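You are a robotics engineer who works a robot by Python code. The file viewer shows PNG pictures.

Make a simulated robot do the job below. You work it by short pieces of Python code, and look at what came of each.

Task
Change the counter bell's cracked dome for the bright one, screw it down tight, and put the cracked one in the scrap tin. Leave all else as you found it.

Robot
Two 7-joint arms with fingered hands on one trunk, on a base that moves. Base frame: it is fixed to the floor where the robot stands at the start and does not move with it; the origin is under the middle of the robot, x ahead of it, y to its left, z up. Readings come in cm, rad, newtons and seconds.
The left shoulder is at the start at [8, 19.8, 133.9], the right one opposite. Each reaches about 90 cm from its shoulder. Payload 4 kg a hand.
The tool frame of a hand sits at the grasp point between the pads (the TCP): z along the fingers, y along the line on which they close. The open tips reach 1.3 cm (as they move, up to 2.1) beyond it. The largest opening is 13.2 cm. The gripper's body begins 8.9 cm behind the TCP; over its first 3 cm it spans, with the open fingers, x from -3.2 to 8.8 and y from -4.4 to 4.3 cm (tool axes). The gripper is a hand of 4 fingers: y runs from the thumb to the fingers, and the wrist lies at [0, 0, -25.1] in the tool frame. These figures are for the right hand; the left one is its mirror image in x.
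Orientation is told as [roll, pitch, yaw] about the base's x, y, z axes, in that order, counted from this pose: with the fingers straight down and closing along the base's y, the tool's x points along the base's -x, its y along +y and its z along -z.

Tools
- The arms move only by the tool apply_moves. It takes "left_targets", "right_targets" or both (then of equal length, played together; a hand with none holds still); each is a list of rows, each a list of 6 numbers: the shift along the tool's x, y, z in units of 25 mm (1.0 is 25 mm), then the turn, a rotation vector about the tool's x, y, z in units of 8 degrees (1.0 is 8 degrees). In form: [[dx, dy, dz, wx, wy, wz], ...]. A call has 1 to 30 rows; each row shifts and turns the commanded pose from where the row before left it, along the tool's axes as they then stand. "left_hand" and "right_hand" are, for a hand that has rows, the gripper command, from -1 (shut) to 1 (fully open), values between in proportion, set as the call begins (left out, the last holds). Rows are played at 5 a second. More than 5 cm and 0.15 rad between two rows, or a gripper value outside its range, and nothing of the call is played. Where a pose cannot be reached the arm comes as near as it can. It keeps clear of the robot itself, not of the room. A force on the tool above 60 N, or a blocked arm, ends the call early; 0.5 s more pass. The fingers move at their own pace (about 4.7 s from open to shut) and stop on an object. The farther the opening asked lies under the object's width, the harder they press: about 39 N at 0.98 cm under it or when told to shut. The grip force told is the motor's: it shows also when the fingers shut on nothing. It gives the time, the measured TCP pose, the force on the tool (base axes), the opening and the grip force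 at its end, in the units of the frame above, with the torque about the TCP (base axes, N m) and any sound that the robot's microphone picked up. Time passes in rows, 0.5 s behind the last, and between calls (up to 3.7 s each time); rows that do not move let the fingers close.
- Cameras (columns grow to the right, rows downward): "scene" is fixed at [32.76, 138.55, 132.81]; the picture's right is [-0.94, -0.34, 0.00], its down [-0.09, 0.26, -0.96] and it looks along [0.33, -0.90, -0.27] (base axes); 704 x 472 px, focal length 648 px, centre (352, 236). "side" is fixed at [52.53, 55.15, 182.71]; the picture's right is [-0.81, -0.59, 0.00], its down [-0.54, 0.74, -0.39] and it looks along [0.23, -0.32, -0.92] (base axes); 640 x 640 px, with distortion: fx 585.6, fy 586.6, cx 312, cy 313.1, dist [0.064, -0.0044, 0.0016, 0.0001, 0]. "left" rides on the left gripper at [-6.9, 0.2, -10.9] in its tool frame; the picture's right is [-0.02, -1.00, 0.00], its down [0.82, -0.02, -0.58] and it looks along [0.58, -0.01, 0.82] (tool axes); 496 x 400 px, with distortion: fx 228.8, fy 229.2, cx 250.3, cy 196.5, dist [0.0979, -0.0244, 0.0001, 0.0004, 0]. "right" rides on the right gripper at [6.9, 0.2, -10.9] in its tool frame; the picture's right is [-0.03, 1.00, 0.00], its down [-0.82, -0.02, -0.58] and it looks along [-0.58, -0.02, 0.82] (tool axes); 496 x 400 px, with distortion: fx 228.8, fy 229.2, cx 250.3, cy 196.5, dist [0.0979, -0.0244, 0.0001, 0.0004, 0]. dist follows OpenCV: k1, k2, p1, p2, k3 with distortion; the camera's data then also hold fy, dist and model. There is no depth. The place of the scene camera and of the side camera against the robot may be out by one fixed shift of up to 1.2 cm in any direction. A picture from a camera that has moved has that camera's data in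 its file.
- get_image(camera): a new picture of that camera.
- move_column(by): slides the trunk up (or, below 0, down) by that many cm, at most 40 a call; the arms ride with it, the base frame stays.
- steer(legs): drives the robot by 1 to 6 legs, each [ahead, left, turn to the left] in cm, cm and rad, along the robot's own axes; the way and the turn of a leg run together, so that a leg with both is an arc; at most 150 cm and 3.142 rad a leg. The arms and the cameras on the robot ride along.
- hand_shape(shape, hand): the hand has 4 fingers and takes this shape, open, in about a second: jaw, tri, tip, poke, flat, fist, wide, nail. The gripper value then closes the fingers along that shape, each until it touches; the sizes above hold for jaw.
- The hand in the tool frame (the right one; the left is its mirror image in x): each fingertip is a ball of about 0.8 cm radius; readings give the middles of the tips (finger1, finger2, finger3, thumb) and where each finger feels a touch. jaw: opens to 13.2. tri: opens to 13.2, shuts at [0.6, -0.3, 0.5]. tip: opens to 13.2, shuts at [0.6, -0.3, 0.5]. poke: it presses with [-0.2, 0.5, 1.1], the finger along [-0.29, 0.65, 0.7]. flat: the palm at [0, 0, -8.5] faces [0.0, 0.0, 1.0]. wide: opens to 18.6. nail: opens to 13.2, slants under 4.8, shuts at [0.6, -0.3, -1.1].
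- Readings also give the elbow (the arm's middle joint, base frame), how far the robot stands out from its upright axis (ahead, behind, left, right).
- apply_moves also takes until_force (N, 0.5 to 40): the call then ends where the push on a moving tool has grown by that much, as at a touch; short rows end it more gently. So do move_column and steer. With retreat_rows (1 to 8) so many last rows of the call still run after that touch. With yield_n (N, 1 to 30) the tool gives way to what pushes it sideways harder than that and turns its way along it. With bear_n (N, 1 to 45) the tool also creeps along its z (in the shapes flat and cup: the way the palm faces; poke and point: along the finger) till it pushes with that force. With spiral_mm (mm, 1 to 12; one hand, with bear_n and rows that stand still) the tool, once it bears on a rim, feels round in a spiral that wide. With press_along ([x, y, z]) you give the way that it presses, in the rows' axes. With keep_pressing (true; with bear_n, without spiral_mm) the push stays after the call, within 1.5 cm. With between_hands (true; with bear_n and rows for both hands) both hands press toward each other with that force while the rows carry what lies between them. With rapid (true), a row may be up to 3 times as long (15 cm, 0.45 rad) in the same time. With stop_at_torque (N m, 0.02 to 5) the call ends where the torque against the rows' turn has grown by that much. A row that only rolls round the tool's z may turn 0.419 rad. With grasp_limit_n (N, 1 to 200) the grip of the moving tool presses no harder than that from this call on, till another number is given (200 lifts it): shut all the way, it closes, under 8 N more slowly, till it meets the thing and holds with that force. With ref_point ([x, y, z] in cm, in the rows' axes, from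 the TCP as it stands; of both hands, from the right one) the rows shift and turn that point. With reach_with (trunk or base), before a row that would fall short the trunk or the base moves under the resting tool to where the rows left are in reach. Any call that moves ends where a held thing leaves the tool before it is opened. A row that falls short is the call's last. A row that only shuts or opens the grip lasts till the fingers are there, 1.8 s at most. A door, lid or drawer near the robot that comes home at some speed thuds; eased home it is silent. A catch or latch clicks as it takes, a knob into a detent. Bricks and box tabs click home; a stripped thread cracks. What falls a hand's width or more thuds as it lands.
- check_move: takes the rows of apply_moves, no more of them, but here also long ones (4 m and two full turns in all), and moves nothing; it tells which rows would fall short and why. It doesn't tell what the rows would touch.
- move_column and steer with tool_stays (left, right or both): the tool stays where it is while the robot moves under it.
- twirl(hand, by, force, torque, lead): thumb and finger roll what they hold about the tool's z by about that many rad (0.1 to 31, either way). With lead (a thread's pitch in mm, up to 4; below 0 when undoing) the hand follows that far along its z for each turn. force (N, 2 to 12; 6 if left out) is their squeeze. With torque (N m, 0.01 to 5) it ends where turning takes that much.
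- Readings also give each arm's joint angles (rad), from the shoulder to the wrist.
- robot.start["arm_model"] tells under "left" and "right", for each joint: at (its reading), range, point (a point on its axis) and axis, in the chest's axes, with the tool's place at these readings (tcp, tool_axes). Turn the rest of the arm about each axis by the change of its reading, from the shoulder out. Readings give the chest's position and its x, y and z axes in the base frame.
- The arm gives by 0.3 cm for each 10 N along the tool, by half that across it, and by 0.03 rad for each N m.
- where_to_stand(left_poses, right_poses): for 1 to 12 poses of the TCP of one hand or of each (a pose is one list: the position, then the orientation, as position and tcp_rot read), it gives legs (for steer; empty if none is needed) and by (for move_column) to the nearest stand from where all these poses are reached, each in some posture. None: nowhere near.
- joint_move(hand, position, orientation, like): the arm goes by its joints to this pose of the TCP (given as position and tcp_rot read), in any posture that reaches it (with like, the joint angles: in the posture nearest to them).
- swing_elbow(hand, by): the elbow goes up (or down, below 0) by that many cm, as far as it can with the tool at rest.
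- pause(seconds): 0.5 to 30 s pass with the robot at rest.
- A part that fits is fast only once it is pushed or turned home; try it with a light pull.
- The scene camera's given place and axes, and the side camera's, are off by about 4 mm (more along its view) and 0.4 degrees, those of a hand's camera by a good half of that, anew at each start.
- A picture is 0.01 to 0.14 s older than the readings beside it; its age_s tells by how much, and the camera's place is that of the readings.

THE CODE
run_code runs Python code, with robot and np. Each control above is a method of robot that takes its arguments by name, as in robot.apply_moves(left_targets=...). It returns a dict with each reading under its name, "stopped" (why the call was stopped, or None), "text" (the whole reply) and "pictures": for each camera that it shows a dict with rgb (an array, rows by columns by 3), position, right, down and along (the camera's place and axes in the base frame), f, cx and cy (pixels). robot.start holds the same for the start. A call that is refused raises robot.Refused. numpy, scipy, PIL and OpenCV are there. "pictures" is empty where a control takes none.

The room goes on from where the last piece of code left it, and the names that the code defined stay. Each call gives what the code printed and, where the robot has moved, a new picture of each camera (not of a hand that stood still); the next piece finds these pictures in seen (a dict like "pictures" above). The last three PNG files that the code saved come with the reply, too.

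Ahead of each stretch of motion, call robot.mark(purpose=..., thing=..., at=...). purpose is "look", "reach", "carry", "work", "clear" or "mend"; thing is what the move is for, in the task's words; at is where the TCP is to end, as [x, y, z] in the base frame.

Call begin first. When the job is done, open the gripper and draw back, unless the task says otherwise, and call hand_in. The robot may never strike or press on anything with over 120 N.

Request:
begin()

```text
The code runs in /workdir/runs/start0.
time_s: 0.0
left_position: [38.33, 36.6, 99.9]
left_tcp_rot: [0.0, -0.001, 0.0]
left_ft_force: [0.6, -0.9, -0.3]
left_wrist_torque: [0.01, 0.05, 0.02]
left_opening: 13.19
left_grasp_force: 0.1
left_shape: jaw
left_fingertips: [[-1.87, 7.44, 0.53], [1.71, 7.36, 0.53], [1.79, -7.4, 0.51], [-1.83, -7.34, 0.54]]
left_joint angles: [0.506, -0.67, 1.662, 1.044, 1.206, -2.765, 2.271]
left_elbow: [12.85, 22.57, 114.69]
right_position: [45.86, -2.91, 99.79]
right_tcp_rot: [0.0, 0.001, 0.001]
right_ft_force: [0.2, 0.4, -0.1]
right_wrist_torque: [0.04, -0.01, 0.02]
right_opening: 13.19
right_grasp_force: 0.1
right_shape: jaw
right_fingertips: [[1.76, 7.4, 0.5], [-1.83, 7.38, 0.47], [-1.81, -7.34, 0.51], [1.78, -7.47, 0.49]]
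right_joint angles: [-0.417, -0.253, 1.389, 0.927, 1.847, 2.861, 0.693]
right_elbow: [19.56, -14.54, 113.69]
trunk travel left (down, up): [-74.9, 9.1]
robot x, y, heading: [0.29, -0.37, 0.001]
stands out: [51.9, 27.5, 44.9, 28.6]
chest position: [0.22, 0.03, 133.88]
chest axes: [[1.0, 0.0, -0.0016], [0.0, 1.0, -0.0007], [0.0016, 0.0007, 1.0]]
at 0 s; pictures: scene, right, left, side
```

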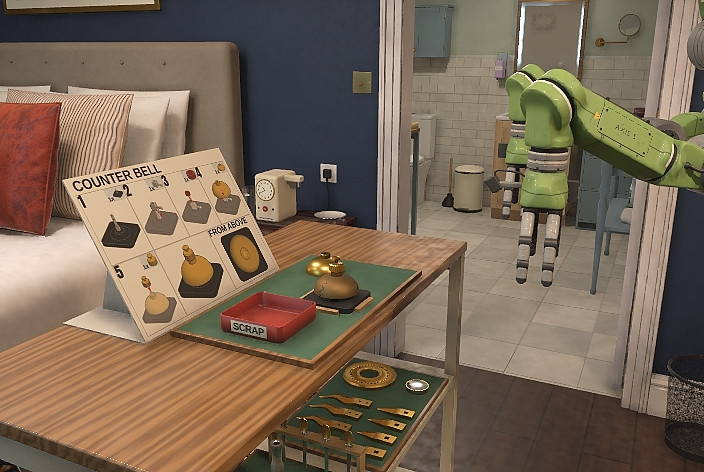

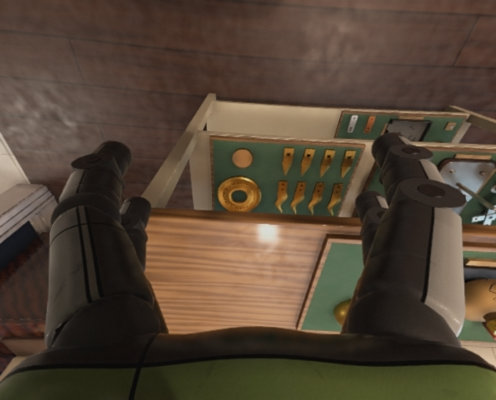

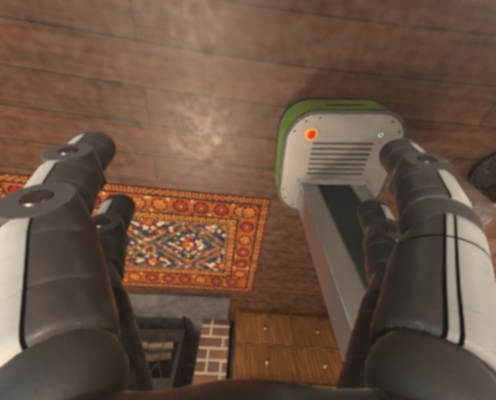

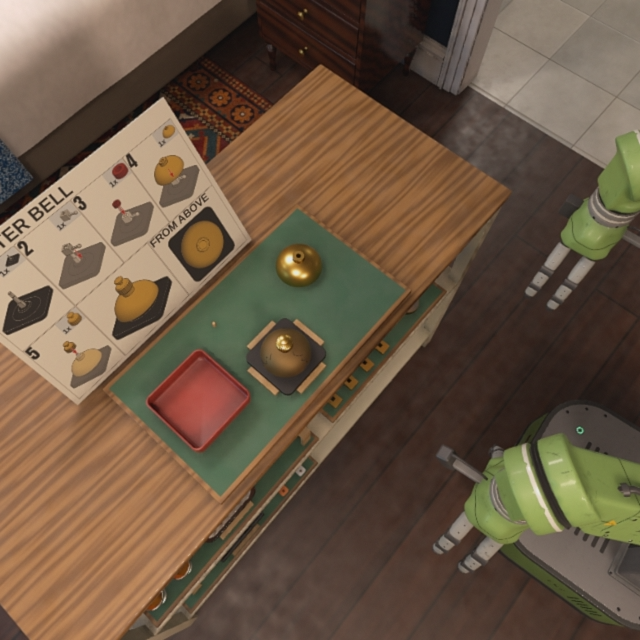

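```python
from PIL import Image
import cv2
print(robot.start.keys())
P=robot.start['pictures']
for k,v in P.items():
    print(k,{a:b for a,b in v.items() if a!='rgb'})
def crop(pic,box,s,name):
    im=Image.fromarray(pic['rgb']).crop(box)
    im=im.resize((int(im.width*s),int(im.height*s)),Image.BICUBIC); im.save(name)
crop(P['scene'],(55,140,295,350),5,'a.png')
crop(P['scene'],(270,235,400,335),8,'b.png')
crop(P['side'],(190,225,360,410),6,'c.png')
print(robot.start['arm_model'])
```

```text
dict_keys(['stopped', 'text', 'time_s', 'left_position', 'left_tcp_rot', 'left_ft_force', 'left_wrist_torque', 'left_opening', 'left_grasp_force', 'left_shape', 'left_fingertips', 'left_joint angles', 'left_elbow', 'right_position', 'right_tcp_rot', 'right_ft_force', 'right_wrist_torque', 'right_opening', 'right_grasp_force', 'right_shape', 'right_fingertips', 'right_joint angles', 'right_elbow', 'trunk travel left (down, up)', 'robot x, y, heading', 'stands out', 'chest position', 'chest axes', 'pictures', 'arm_model'])
scene {'position': array([ 32.76, 138.55, 132.81]), 'right': array([-0.9388, -0.3446,  0.    ]), 'down': array([-0.0943,  0.2569, -0.9618]), 'along': array([ 0.3314, -0.9029, -0.2736]), 'f': 648.4, 'cx': 352.0, 'cy': 236.0, 'age_s': 0.045}
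right {'position': array([ 38.86,  -2.83, 110.71]), 'right': array([2.730e-02, 9.997e-01, 1.000e-04]), 'down': array([ 0.816 , -0.0224,  0.5777]), 'along': array([ 0.5775, -0.0157, -0.8162]), 'f': 228.8, 'cx': 250.3, 'cy': 196.5, 'fy': 229.2, 'dist': array([ 0.0979, -0.0244,  0.0001,  0.0004,  0.    ]), 'model': 'radial', 'age_s': 0.017}
left {'position': array([ 45.21,  36.81, 110.58]), 'right': array([ 0.026 , -0.9997, -0.0014]), 'down': array([-0.8163, -0.0221,  0.5773]), 'along': array([-0.5771, -0.0138, -0.8166]), 'f': 228.8, 'cx': 250.3, 'cy': 196.5, 'fy': 229.2, 'dist': array([ 0.0979, -0.0244,  0.0001,  0.0004,  0.    ]), 'model': 'radial', 'age_s': 0.026}
side {'position': array([ 52.53,  55.15, 182.71]), 'right': array([-0.8085, -0.5885,  0.    ]), 'down': array([-0.5412,  0.7435, -0.3929]), 'along': array([ 0.2313, -0.3177, -0.9196]), 'f': 585.6, 'cx': 312.0, 'cy': 313.1, 'fy': 586.6, 'dist': array([ 0.064 , -0.0044,  0.0016,  0.0001,  0.    ]), 'model': 'radial', 'age_s': 0.037}
{'left': {'at': [0.50615, -0.66951, 1.66138, 1.04406, 1.20585, -2.76478, 2.27032], 'range': [[-1.8675, 1.8675], [-1.15192, 2.16421], [-0.45379, 1.65806], [0.03491, 2.56563], [-2.86234, 2.86234], [-2.86234, 2.86234], [-3.00197, 3.00197]], 'point': [[7.77, 19.65, 10.05], [7.79, 19.66, 0.04], [-1.31, 14.61, -13.15], [12.72, 22.39, -19.29], [21.77, 27.4, -18.11], [37.97, 36.38, -8.78], [37.99, 36.4, -15.78]], 'axis': [[-0.0016, -0.0007, 1.0], [0.4848, -0.8746, 0.0001], [0.4848, -0.8746, 0.0001], [0.4848, -0.8746, 0.0001], [-0.781, -0.433, -0.4501], [-0.5593, -0.6632, 0.4973], [-0.0027, -0.0021, 1.0]], 'slides': [False, False, False, False, False, False, False], 'tcp': [38.04, 36.44, -33.91], 'tool_axes': [[-1.0, 0.0006, -0.0027], [0.0006, 1.0, 0.0021], [0.0027, 0.0021, -1.0]]}, 'right': {'at':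 [-0.41713, -0.25325, 1.38858, 0.92625, 1.84569, 2.86059, 0.69237], 'range': [[-1.8675, 1.8675], [-1.15192, 2.16421], [-0.45379, 1.65806], [0.03491, 2.56563], [-2.86234, 2.86234], [-2.86234, 2.86234], [-3.00197, 3.00197]], 'point': [[7.77, -19.86, 10.02], [7.79, -19.85, 0.01], [3.97, -21.54, -16.25], [19.28, -14.76, -20.04], [28.71, -10.58, -18.6], [45.42, -3.17, -8.78], [45.44, -3.17, -15.78]], 'axis': [[0.0016, 0.0007, -1.0], [0.4051, -0.9143, 0.0], [0.4051, -0.9143, 0.0], [0.4051, -0.9143, 0.0], [0.8055, 0.3569, 0.473], [0.668, 0.5532, -0.4977], [0.003, 0.0008, -1.0]], 'slides': [False, False, False, False, False, False, False], 'tcp': [45.5, -3.15, -33.92], 'tool_axes': [[-1.0, 0.0001, -0.003], [0.0001, 1.0, 0.0008], [0.003, 0.0008, -1.0]]}}
at 0 s; pictures: a.png, b.png, c.png
```

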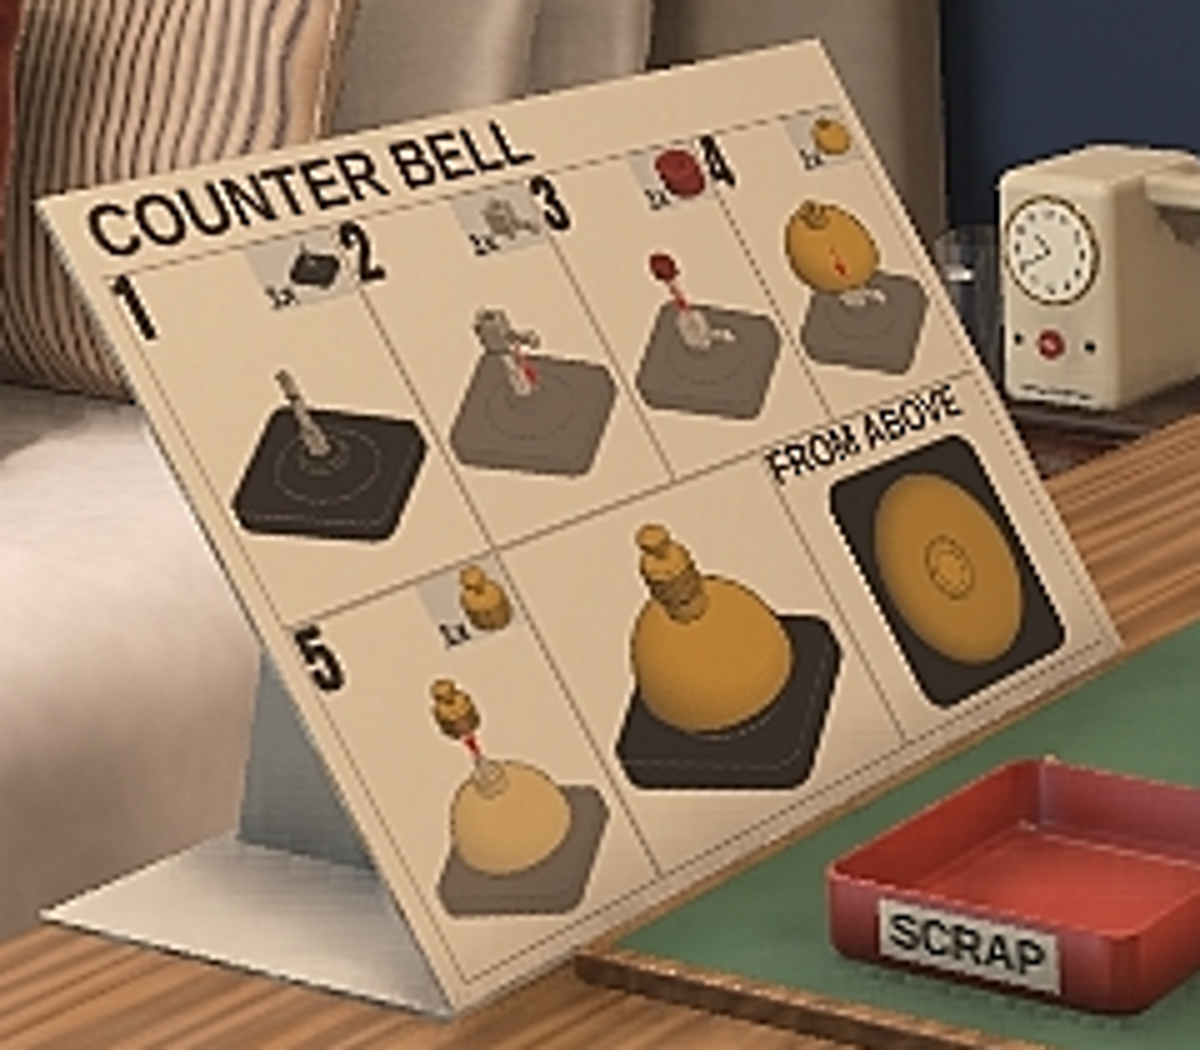

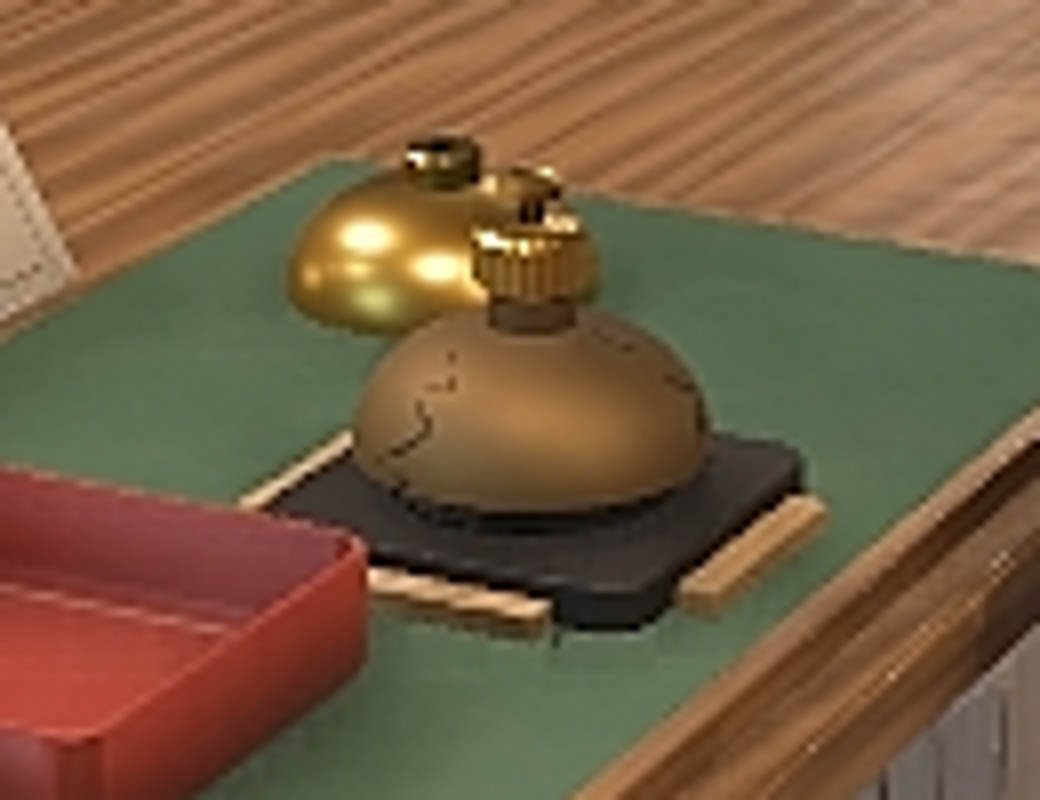

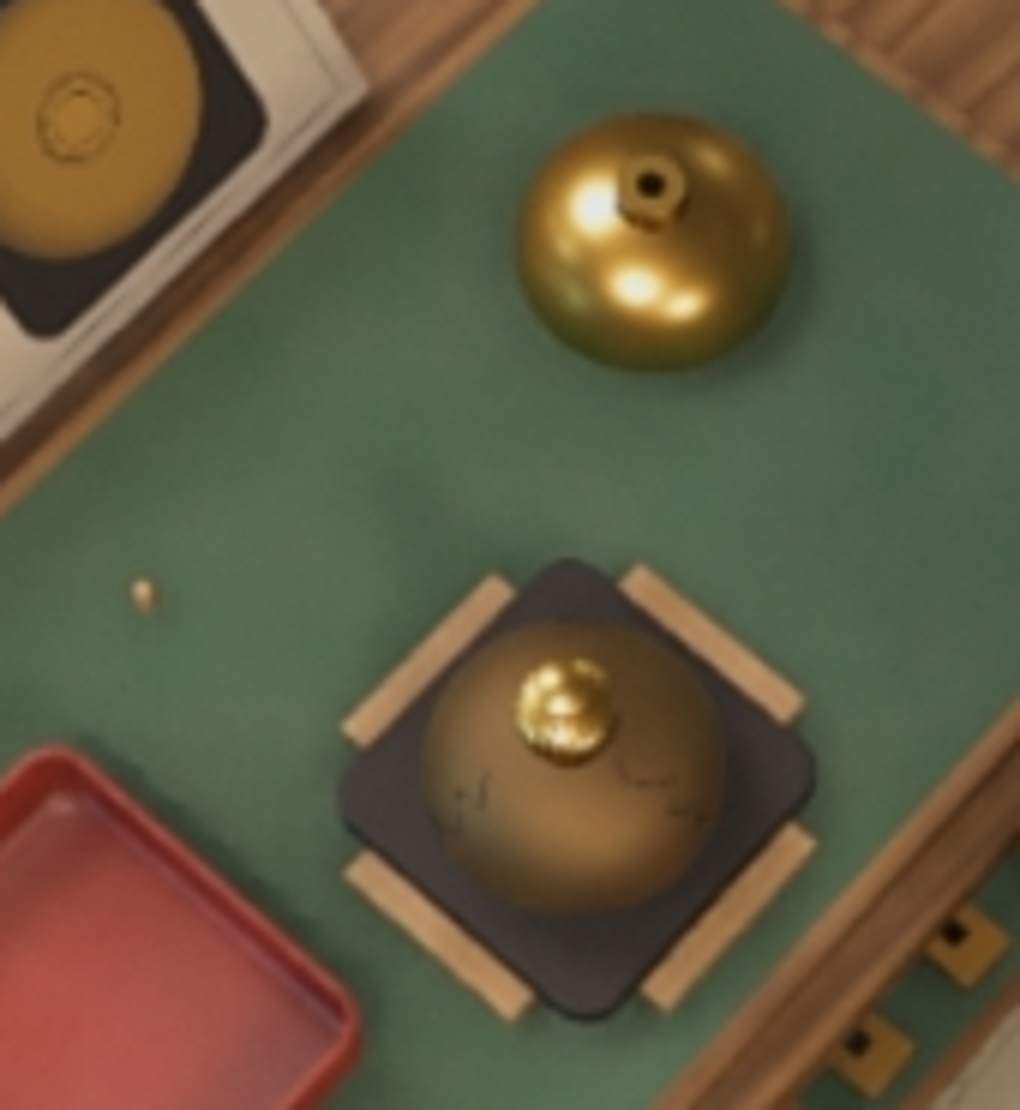

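```python
def avg(cam,n=6):
    ps=[robot.get_image(camera=cam)['pictures'][cam] for _ in range(n)]
    p=dict(ps[-1]); p['rgb']=np.clip(np.mean([q['rgb'].astype(float) for q in ps],0)+.5,0,255).astype(np.uint8)
    print(cam,'std',np.std([q['rgb'].astype(float) for q in ps],0).mean())
    return p
S0=avg('scene'); D0=avg('side')
def Kmat(p): return np.array([[p['f'],0,p['cx']],[0,p.get('fy',p['f']),p['cy']],[0,0,1.]])
def ray(p,uv):
    d=np.array(p.get('dist',np.zeros(5)),float)
    x,y=cv2.undistortPoints(np.array([[uv]],float),Kmat(p),d)[0,0]
    v=x*np.array(p['right'])+y*np.array(p['down'])+np.array(p['along'])
    return np.array(p['position'],float),v/np.linalg.norm(v)
def proj(p,X):
    X=np.atleast_2d(np.array(X,float))-np.array(p['position'])
    C=X@np.array([p['right'],p['down'],p['along']]).T
    d=np.array(p.get('dist',np.zeros(5)),float)
    return cv2.projectPoints(C,np.zeros(3),np.zeros(3),Kmat(p),d)[0][:,0]
def tri(*obs):
    A=np.zeros((3,3));b=np.zeros(3);rs=[]
    for p,uv in obs:
        o,v=ray(p,uv);M=np.eye(3)-np.outer(v,v);A+=M;b+=M@o;rs.append((o,M))
    X=np.linalg.solve(A,b)
    return X,[float(np.linalg.norm(M@(X-o))) for o,M in rs]
def onz(p,uv,z):
    o,v=ray(p,uv);return o+v*(z-o[2])/v[2]
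np.set_printoptions(precision=3,suppress=True)
sc=lambda x,y:(270+x/8-.5,235+y/8-.5)
sd=lambda x,y:(190+x/6-.5,225+y/6-.5)
print('bright top',tri((S0,sc(442,146)),(D0,sd(651,184))))
print('button top',tri((S0,sc(530,178)),(D0,sd(563,690))))
print('peg',tri((S0,(55+1050/5-.5,140+758/5-.5)),(D0,sd(142,588))))
print('mat corner far',tri((S0,(421,271)),(D0,(409,292))))
print('mat corner near',tri((S0,(312,361)),(D0,(221,498))))
print('mat corner near l',tri((S0,(171,331)),(D0,(105,390))))
print('table corner',tri((S0,(467,242)),(D0,(511,190))))
print('card top corner',tri((S0,(218.5,147.5)),(D0,(163,97))))
print('card bottom corner',tri((S0,(146,342)),(D0,(78,404))))
src=np.float32([[62,179],[218.5,147.5],[280,270],[146,342]])
H=cv2.getPerspectiveTransform(src,np.float32([[0,0],[1400,0],[1400,900],[0,900]]))
Image.fromarray(cv2.warpPerspective(S0['rgb'],H,(1400,900),flags=cv2.INTER_CUBIC)).save('a.png')
crop(D0,(0,90,260,410),4,'b.png')
crop(S0,(200,240,430,370),6,'c.png')
```

```text
scene std 0.6610680785005555
side std 0.6635375959297888
bright top (array([84.014, 16.024, 91.344]), [0.05735181265805721, 0.057351812658033505])
button top (array([75.298, 31.521, 96.044]), [0.02743248636674344, 0.02743248636671431])
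peg (array([89.107, 34.078, 88.33 ]), [0.0054660923641442595, 0.005466092364189282])
mat corner far (array([64.744,  8.445, 87.048]), [0.15855265066045027, 0.15855265066043772])
mat corner near (array([69.706, 55.635, 87.072]), [0.03277576985056052, 0.03277576985059153])
mat corner near l (array([96.489, 53.73 , 87.068]), [0.1746386470567174, 0.1746386470567395])
table corner (array([ 60.583, -22.837,  85.365]), [0.29246189552139856, 0.2924618955213997])
card top corner (array([109.357,  15.34 , 112.649]), [0.19093803526906997, 0.19093803526908837])
card bottom corner (array([98.522, 57.976, 86.599]), [0.08864608695209276, 0.08864608695209499])
at 0 s; pictures: a.png, b.png, c.png
```

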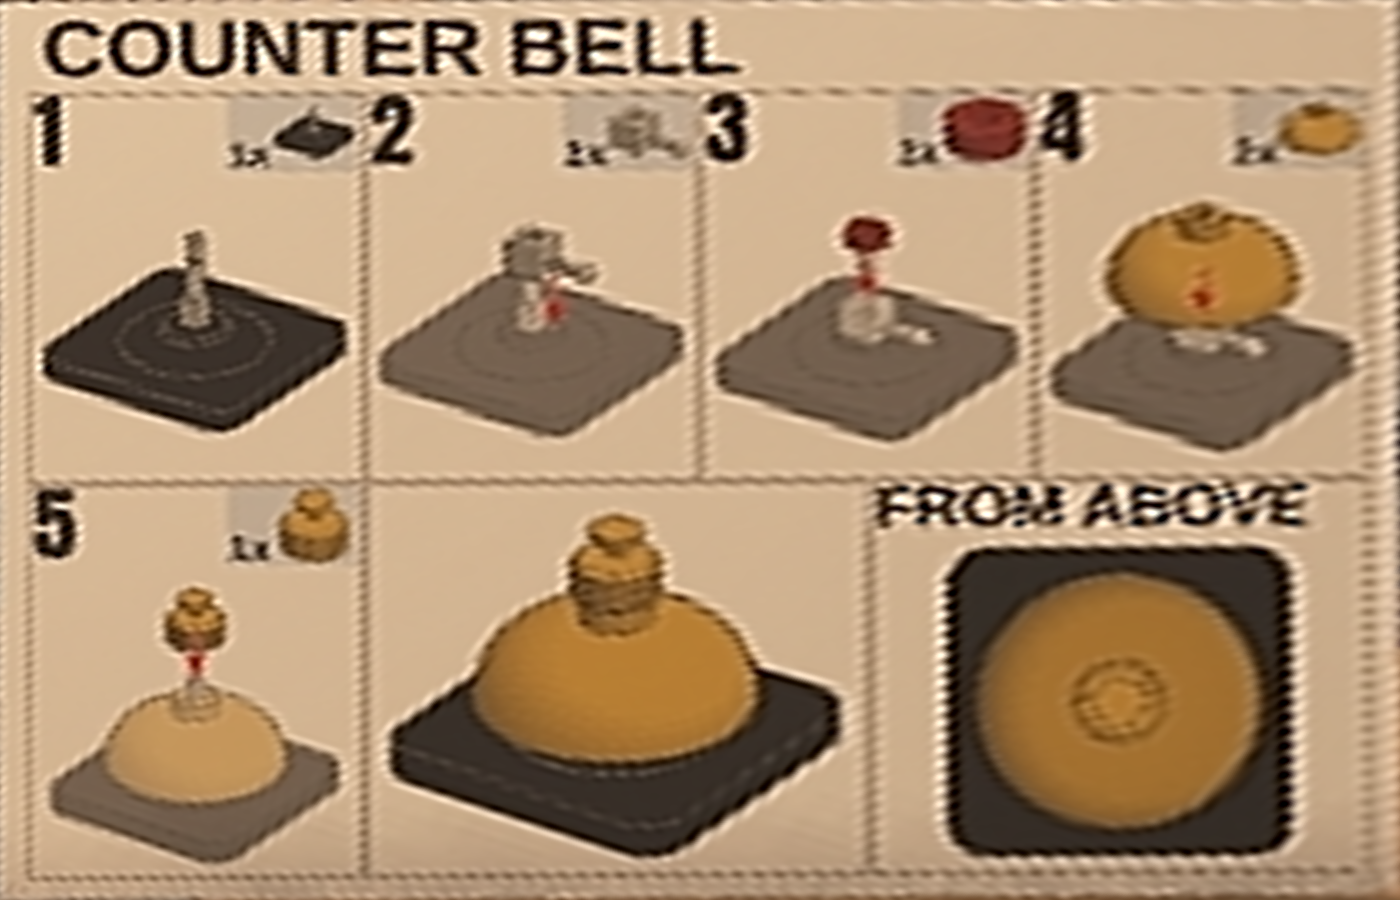

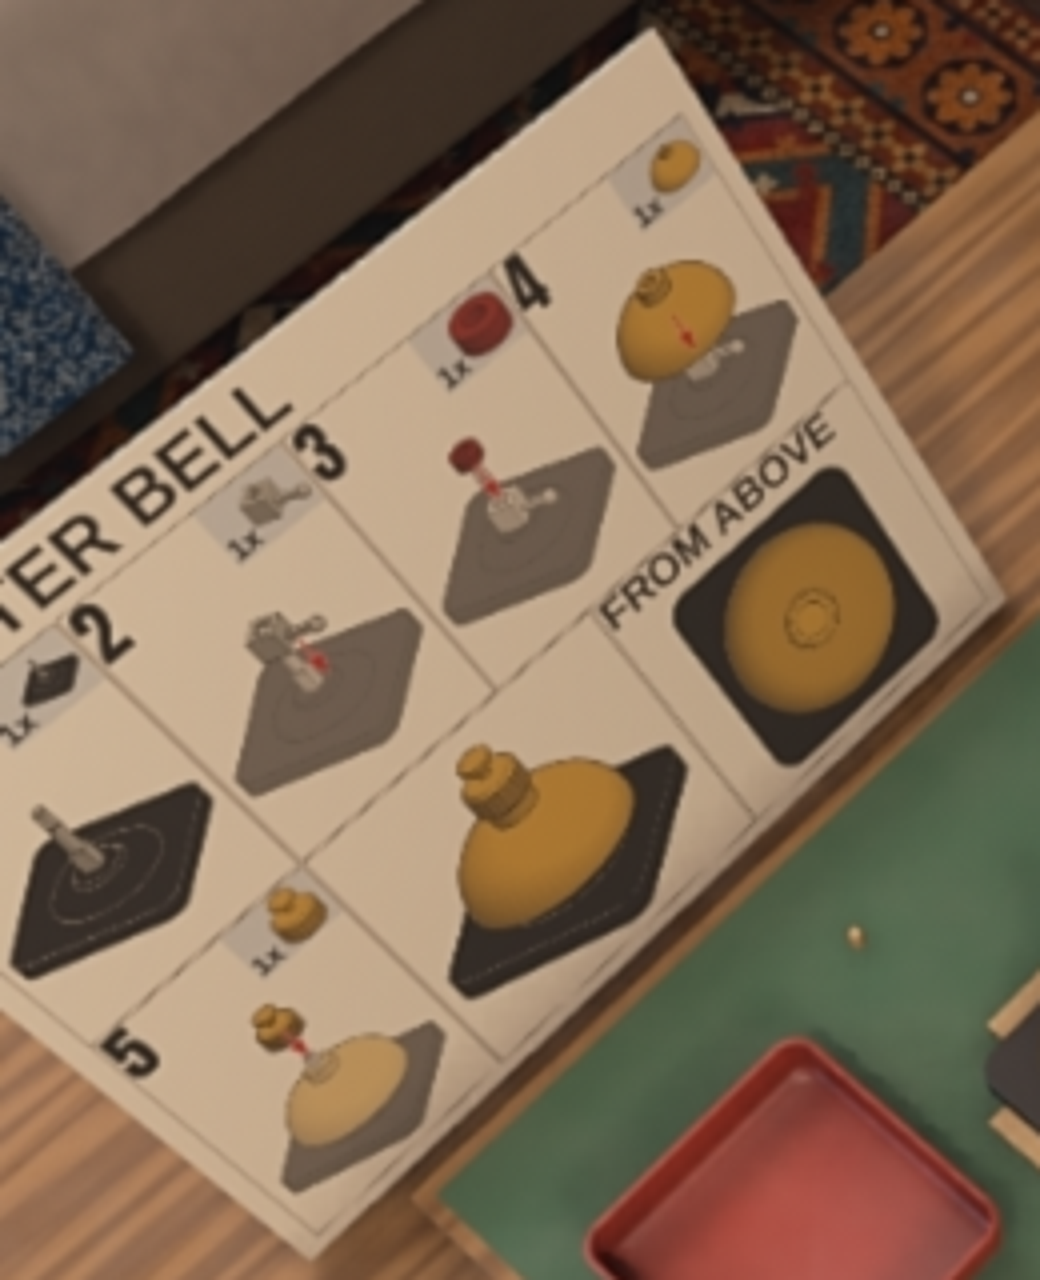

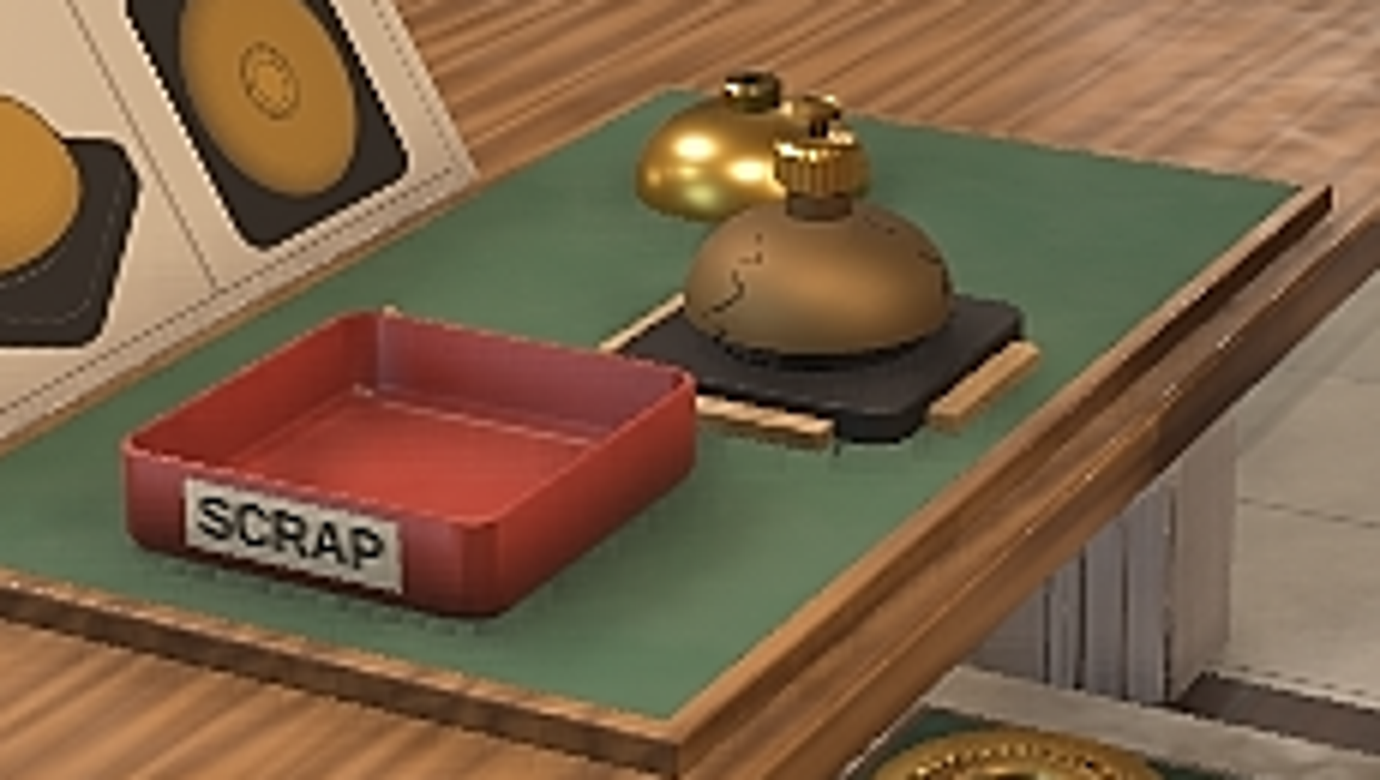

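```python
from scipy.spatial.transform import Rotation as Rot
from PIL import ImageDraw
R0=np.diag([-1.,1,-1])
def Rm(rpy): return Rot.from_euler('xyz',rpy).as_matrix()@R0
def tipsW(r,h): return np.array(r[h+'_position'])+np.array(r[h+'_fingertips'])@Rm(r[h+'_tcp_rot']).T
def ring(c,r,n=60):
    t=np.linspace(0,2*np.pi,n);return np.array(c)+np.c_[r*np.cos(t),r*np.sin(t),0*t]
def ball(p,c,r,n=40):
    v=np.array(c)-p['position'];v/=np.linalg.norm(v);a=np.cross(v,[0.3,0.2,1]);a/=np.linalg.norm(a);b=np.cross(v,a)
    t=np.linspace(0,2*np.pi,n);return np.array(c)+r*(np.outer(np.cos(t),a)+np.outer(np.sin(t),b))
def over(p,box,s,curves=(),name=None,gain=1.0,col=(0,255,255)):
    a=p['rgb']
    if gain!=1: a=(255*(a/255.)**(1/gain)).astype(np.uint8)
    im=Image.fromarray(a).crop(box);im=im.resize((int(im.width*s),int(im.height*s)),Image.BICUBIC)
    d=ImageDraw.Draw(im)
    for c in curves:
        uv=(proj(p,c)+.5-np.array(box[:2]))*s
        d.line([tuple(x) for x in uv],fill=col,width=1)
    if name: im.save(name)
    return im
def hcat(ims,name):
    W=sum(i.width for i in ims);Hh=max(i.height for i in ims);o=Image.new('RGB',(W,Hh));x=0
    for i in ims:o.paste(i,(x,0));x+=i.width
    o.save(name)
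st=robot.start
T=np.vstack([tipsW(st,'left'),tipsW(st,'right')])
print(T)
over(S0,(485,190,575,300),9,[ball(S0,t,.8) for t in T],'a.png')
hcat([over(D0,(420,510,500,590),8,[ball(D0,t,.8) for t in T],gain=1.5),over(D0,(510,250,590,330),8,[ball(D0,t,.8) for t in T],gain=1.5)],'b.png')
print('base front',[onz(D0,uv,25) for uv in [(560,405),(500,555),(530,440)]])
print('tin',[tri((S0,(200+a/6-.5,240+b/6-.5)),(D0,uv)) for (a,b),uv in [((372,313),(200,349)),((690,372),(249,396)),((485,525),(198,450)),((125,445),(147,402))]])
B=np.array([75.3,31.5,0]);N=np.array([84.0,16.0,0]);Z=np.array([0,0,1.])
cs=[ring(B+Z*z,r) for z,r in [(96.1,.7),(94.7,1.25),(93.4,1.25),(92.6,1.0),(89.4,4.0)]]+[ring(N+Z*z,r) for z,r in [(91.3,1),(90.4,1),(87.1,4)]]
hcat([over(S0,(300,245,370,315),10,cs),over(D0,(250,235,330,385),6,cs)],'c.png')
```

```text
[[ 40.201  44.04   99.372]
 [ 36.621  43.96   99.368]
 [ 36.541  29.2    99.388]
 [ 40.161  29.26   99.362]
 [ 44.092   4.488  99.292]
 [ 47.682   4.472  99.318]
 [ 47.677 -10.248  99.278]
 [ 44.087 -10.382  99.302]]
base front [array([ 21.933, -17.082,  25.   ]), array([17.043, 25.557, 25.   ]), array([23.996, -3.856, 25.   ])]
tin [(array([86.916, 39.464, 90.44 ]), [0.08772990846457958, 0.08772990846463283]), (array([75.461, 41.033, 90.619]), [0.09477623751951797, 0.09477623751950887]), (array([76.592, 52.289, 90.278]), [0.07773865432750691, 0.07773865432747797]), (array([88.122, 51.328, 90.514]), [0.15574653755397788, 0.15574653755397508])]
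at 0 s; pictures: a.png, b.png, c.png
```

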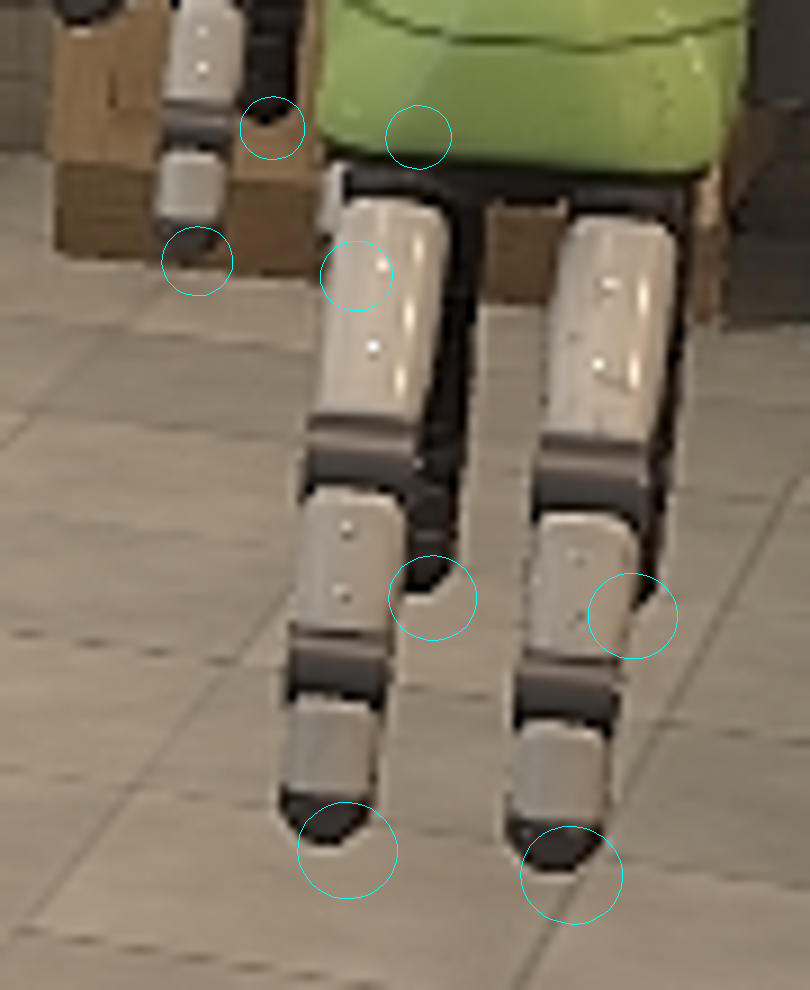

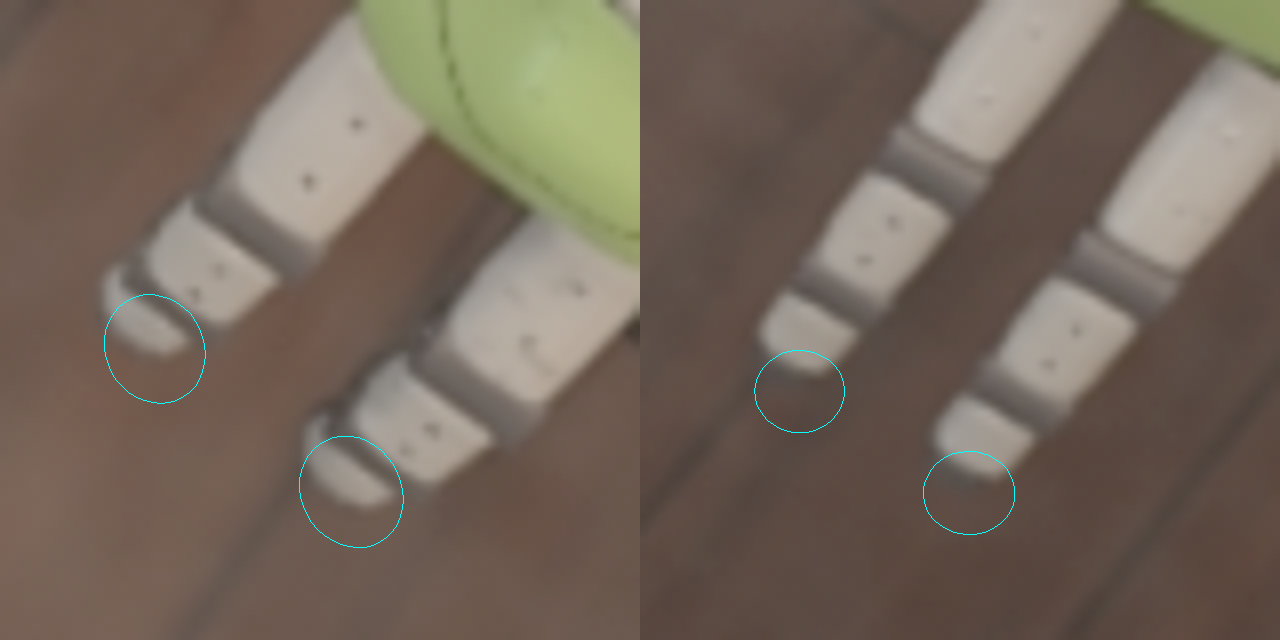

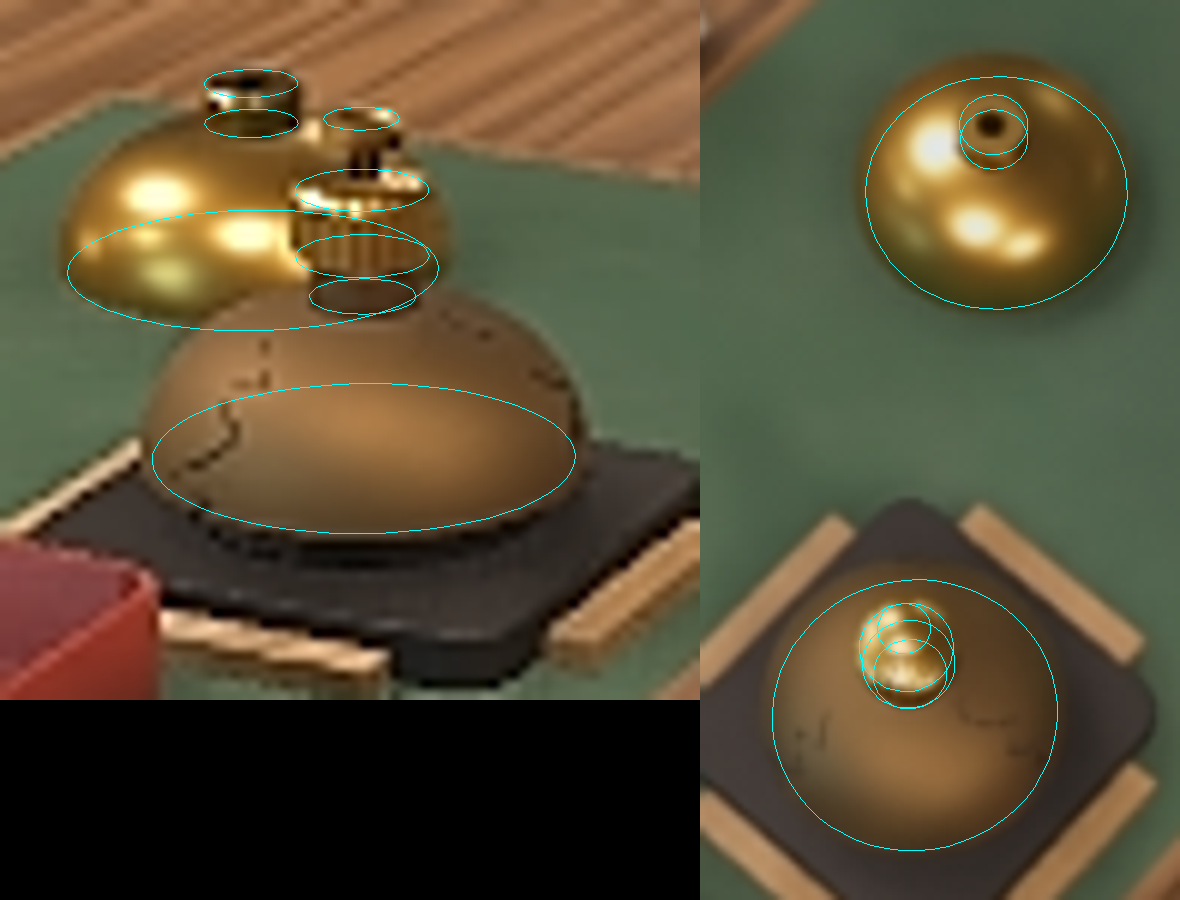

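```python
AM=st['arm_model']
def fk(h,q):
    m=AM[h];Rr=np.eye(3);t=np.zeros(3);pts=[]
    for i in range(7):
        p=np.array(m['point'][i]);a=np.array(m['axis'][i]);a=a/np.linalg.norm(a)
        pts.append(Rr@p+t)
        Ri=Rot.from_rotvec(a*(q[i]-m['at'][i])).as_matrix()
        t=t+Rr@(p-Ri@p);Rr=Rr@Ri
    return Rr@np.array(m['tcp'])+t,Rr@np.array(m['tool_axes']).T,np.array(pts)
from scipy.optimize import least_squares
def ik(h,pos,R,q0):
    rg=np.array(AM[h]['range']);q0=np.clip(q0,rg[:,0]+1e-3,rg[:,1]-1e-3)
    def f(q):
        p,Rq,_=fk(h,q);return np.r_[p-pos,30*Rot.from_matrix(Rq@R.T).as_rotvec(),0.2*(q-q0)]
    s=least_squares(f,q0,bounds=(rg[:,0],rg[:,1]));return s.x,np.linalg.norm(s.fun[:6])
Lp=[[75,31.5,93.7,0,0,0],[75,31.5,102,0,0,0],[76,66,102,0,0,0]]
Rp=[[75,31.5,92.8,0,0,0],[75,31.5,100,0,0,0],[81.5,46,100,0,0,0],[81.5,46,91,0,0,0],[83.7,16,90.5,0,0,0]]
r=robot.where_to_stand(left_poses=Lp,right_poses=Rp);print(r['text'])
for base in [(26,24),(27,28),(28,32)]:
    ch=np.array([base[0],base[1],133.9]);print(base)
    for h,ps in (('left',Lp),('right',Rp)):
        q=np.array(AM[h]['at'])
        for p in ps:
            q,e=ik(h,np.array(p[:3])-ch,Rm(p[3:]),q);print('  ',h,p[:3],q,round(e,2),fk(h,q)[2][3]+ch)
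PL=P['left']
print([tri((PL,a),(D0,b)) for a,b in [((380,134),(580,430))]])
print([onz(PL,uv,30) for uv in [(277,150),(280,200),(300,100),(350,97)]])
```

```text
legs: None
by: None
(26, 24)
   left [75, 31.5, 93.7] [-0.287 -0.231  1.328  0.776  0.906 -2.392  2.763] 0.0 [ 46.043  40.062 113.151]
   left [75, 31.5, 102] [-0.287 -0.22   1.628  0.567  1.07  -2.606  2.927] 0.0 [ 46.749  39.85  118.403]
   left [76, 66, 102] [ 0.487  0.086  1.276  0.651  1.154 -2.706  2.238] 0.0 [ 50.277  52.384 117.281]
   right [75, 31.5, 92.8] [-0.586  0.189  0.828  0.874  2.211  2.428  1.226] 0.0 [ 49.926  14.853 111.689]
   right [75, 31.5, 100] [-0.586  0.176  1.105  0.704  2.05   2.633  1.065] 0.0 [ 50.532  15.255 116.077]
   right [81.5, 46, 100] [-0.72   1.191  0.084  0.374  2.466  2.026  1.615] 0.03 [ 58.381  25.72  126.292]
   right [81.5, 46, 91] [-0.72   1.292 -0.209  0.329  2.637  1.67   1.786] 0.94 [ 58.35   25.697 124.663]
   right [83.7, 16, 90.5] [-0.233  1.563 -0.454  0.035  2.692  1.533  1.355] 6.7 [ 66.314  11.87  129.588]
(27, 28)
   left [75, 31.5, 93.7] [-0.382 -0.215  1.328  0.753  0.897 -2.379  2.849] 0.0 [ 46.953  42.792 113.363]
   left [75, 31.5, 102] [-0.382 -0.202  1.632  0.534  1.05  -2.581  3.002] 0.0 [ 47.587  42.532 118.717]
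   left [76, 66, 102] [ 0.419 -0.065  1.41   0.679  1.183 -2.738  2.335] 0.0 [ 49.51   54.211 116.965]
   right [75, 31.5, 92.8] [-0.526  0.045  0.921  0.962  2.156  2.502  1.111] 0.0 [ 49.193  16.509 110.589]
   right [75, 31.5, 100] [-0.526  0.016  1.238  0.757  1.993  2.7    0.948] 0.0 [ 49.81   16.867 115.337]
   right [81.5, 46, 100] [-0.681  0.832  0.468  0.5    2.324  2.265  1.434] 0.01 [ 57.767  26.765 121.64 ]
   right [81.5, 46, 91] [-0.681  0.872  0.234  0.492  2.505  1.952  1.615] 0.0 [ 57.709  26.72  118.856]
   right [83.7, 16, 90.5] [-0.159  0.167  0.859  0.787  2.309  2.286  0.898] 0.0 [ 53.597  11.173 111.762]
(28, 32)
   left [75, 31.5, 93.7] [-0.475 -0.177  1.314  0.722  0.886 -2.364  2.931] 0.0 [ 48.079  45.363 113.621]
   left [75, 31.5, 102] [-0.471 -0.158  1.658  0.42   0.969 -2.476  3.002] 0.48 [ 48.611  45.151 119.778]
   left [76, 66, 102] [ 0.343 -0.226  1.592  0.631  1.118 -2.665  2.347] 0.0 [ 48.451  56.177 117.721]
   right [75, 31.5, 92.8] [-0.458 -0.087  1.002  1.038  2.112  2.557  1.   ] 0.0 [ 48.416  18.378 109.828]
   right [75, 31.5, 100] [-0.458 -0.136  1.354  0.809  1.951  2.747  0.838] 0.0 [ 49.021  18.676 114.875]
   right [81.5, 46, 100] [-0.638  0.608  0.683  0.595  2.218  2.42   1.284] 0.01 [ 57.29   28.066 119.019]
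   right [81.5, 46, 91] [-0.638  0.61   0.468  0.631  2.414  2.118  1.481] 0.0 [ 56.805  27.708 115.433]
   right [83.7, 16, 90.5] [-0.08   0.087  0.923  0.817  2.293  2.31   0.803] 0.0 [ 53.366  13.569 111.337]
[(array([ 12.756, -16.352,  18.71 ]), [0.6451182739868763, 0.6451182739868699])]
[array([ 9.867, 25.986, 30.   ]), array([-13.249,  22.482,  30.   ]), array([27.293, 20.202, 30.   ]), array([28.282,  4.39 , 30.   ])]
at 0 s; pictures: scene, side
```

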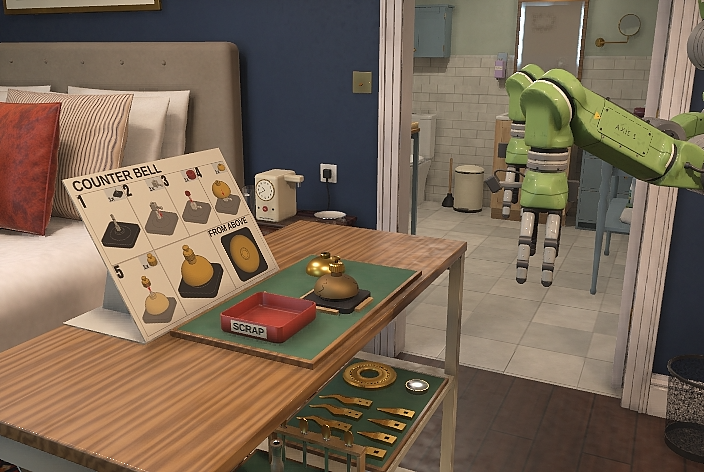

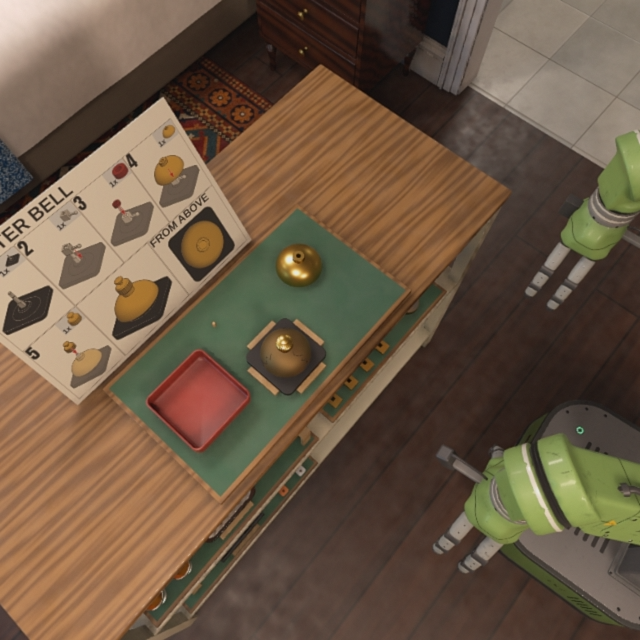

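```python
Rp=[[75,31.5,93.7,0,0,0],[75,31.5,102,0,0,0],[68,0,102,0,0,0]]
yl=-0.8
Lp=[[75,31.5,92.8,0,0,yl],[75,31.5,101,0,0,yl],[81.5,46,101,0,0,yl],[81.5,46,91,0,0,yl],[83.7,16,90.5,0,0,yl],[83.7,16,101,0,0,yl]]
for kw in (dict(left_poses=Lp,right_poses=Rp),dict(left_poses=Lp),dict(right_poses=Rp)):
    print(robot.where_to_stand(**kw)['text'])
for base in [(27,24,137.9),(28,26,137.9),(28,26,139.9)]:
    ch=np.array(base);print(base)
    for h,ps in (('left',Lp),('right',Rp)):
        q=np.array(AM[h]['at'])
        for p in ps:
            q,e=ik(h,np.array(p[:3])-ch,Rm(p[3:]),q);print('  ',h,p[:3],q,round(e,2),fk(h,q)[2][3]+ch)
# table front: leg and shelves
PR=P['right']
print('leg foot',onz(PR,(211,96),0),onz(D0,(425,345),0.85))
print('shelf corner',tri((S0,(448,378)),(PR,(210,135))))
print('edge',onz(D0,(511,190),85.4),onz(D0,(120,638),85.4))
```

```text
legs: [[30.0, 45.0, 0.0], [0.0, 0.0, -0.524]]
by: 0.0
legs: [[30.0, 7.5, 0.0]]
by: 0.0
legs: [[22.5, 30.0, 0.0]]
by: 0.0
(27, 24, 137.9)
   left [75, 31.5, 92.8] [-0.294 -0.229  1.12   0.929  0.841 -2.298  1.905] 0.0 [ 45.856  40.334 113.85 ]
   left [75, 31.5, 101] [-0.294 -0.274  1.429  0.79   1.014 -2.537  2.078] 0.0 [ 46.566  40.116 118.298]
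   left [81.5, 46, 101] [ 0.05   0.002  1.199  0.739  1.005 -2.526  1.725] 0.0 [ 51.785  44.52  118.454]
   left [81.5, 46, 91] [ 0.05   0.021  0.922  0.806  0.765 -2.18   1.485] 0.0 [ 50.873  44.475 114.225]
   left [83.7, 16, 90.5] [-0.515  0.572  0.52   0.476  0.616 -1.908  1.9  ] 0.0 [ 57.149  31.026 119.302]
   left [83.7, 16, 101] [-0.515  0.523  0.843  0.406  0.789 -2.217  2.073] 0.0 [ 57.059  31.077 123.523]
   right [75, 31.5, 93.7] [-0.597  0.145  0.802  0.882  2.291  2.315  1.317] 0.0 [ 49.846  14.384 114.454]
   right [75, 31.5, 102] [-0.597  0.117  1.106  0.733  2.107  2.563  1.134] 0.0 [ 50.508  14.835 118.943]
   right [68, 0, 102] [ 0.125 -0.748  1.658  1.073  2.054  2.627  0.359] 0.0 [ 38.841   3.657 118.149]
(28, 26, 137.9)
   left [75, 31.5, 92.8] [-0.347 -0.247  1.135  0.932  0.84  -2.297  1.957] 0.0 [ 46.362  41.864 113.869]
   left [75, 31.5, 101] [-0.347 -0.293  1.444  0.794  1.013 -2.535  2.13 ] 0.0 [ 47.057  41.61  118.318]
   left [81.5, 46, 101] [ 0.007 -0.056  1.243  0.76   1.017 -2.541  1.78 ] 0.0 [ 51.804  45.789 118.245]
   left [81.5, 46, 91] [ 0.007 -0.034  0.96   0.831  0.773 -2.193  1.536] 0.0 [ 50.853  45.782 113.969]
   left [83.7, 16, 90.5] [-0.555  0.584  0.509  0.471  0.613 -1.902  1.937] 0.01 [ 57.778  32.058 119.429]
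   left [83.7, 16, 101] [-0.555  0.533  0.834  0.402  0.785 -2.211  2.109] 0.0 [ 57.671  32.126 123.623]
   right [75, 31.5, 93.7] [-0.574  0.053  0.856  0.946  2.26   2.36   1.263] 0.0 [ 49.553  15.042 113.696]
   right [75, 31.5, 102] [-0.574  0.014  1.184  0.776  2.073  2.606  1.076] 0.0 [ 50.256  15.496 118.401]
   right [68, 0, 102] [ 0.189 -0.78   1.658  1.109  2.045  2.637  0.286] 0.0 [ 39.174   5.519 118.028]
(28, 26, 139.9)
   left [75, 31.5, 92.8] [-0.347 -0.239  1.092  0.919  0.789 -2.218  1.906] 0.0 [ 46.214  41.917 115.308]
   left [75, 31.5, 101] [-0.347 -0.294  1.385  0.819  0.959 -2.465  2.076] 0.0 [ 46.826  41.694 119.325]
   left [81.5, 46, 101] [ 0.007 -0.062  1.196  0.775  0.957 -2.462  1.72 ] 0.0 [ 51.53   45.787 119.362]
   left [81.5, 46, 91] [ 0.007 -0.024  0.92   0.812  0.727 -2.115  1.49 ] 0.0 [ 50.784  45.782 115.488]
   left [83.7, 16, 90.5] [-0.555  0.615  0.446  0.445  0.574 -1.822  1.898] 0.01 [ 58.006  31.916 121.181]
   left [83.7, 16, 101] [-0.555  0.529  0.795  0.407  0.747 -2.148  2.071] 0.0 [ 57.607  32.165 124.836]
   right [75, 31.5, 93.7] [-0.574  0.054  0.824  0.927  2.319  2.272  1.322] 0.0 [ 49.368  14.923 115.22 ]
   right [75, 31.5, 102] [-0.574  0.01   1.129  0.803  2.134  2.53   1.137] 0.0 [ 50.025  15.347 119.389]
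   right [68, 0, 102] [ 0.189 -0.768  1.592  1.128  2.114  2.553  0.355] 0.0 [ 38.873   5.578 119.079]
leg foot [ 61.939 -20.983   0.   ] [ 61.5   -20.361   0.85 ]
shelf corner (array([ 61.578, -14.367,  50.156]), [0.46958407500577143, 0.4695840750057636])
edge [ 60.865 -22.739  85.4  ] [69.548 78.477 85.4  ]
at 0 s; pictures: scene, side
```

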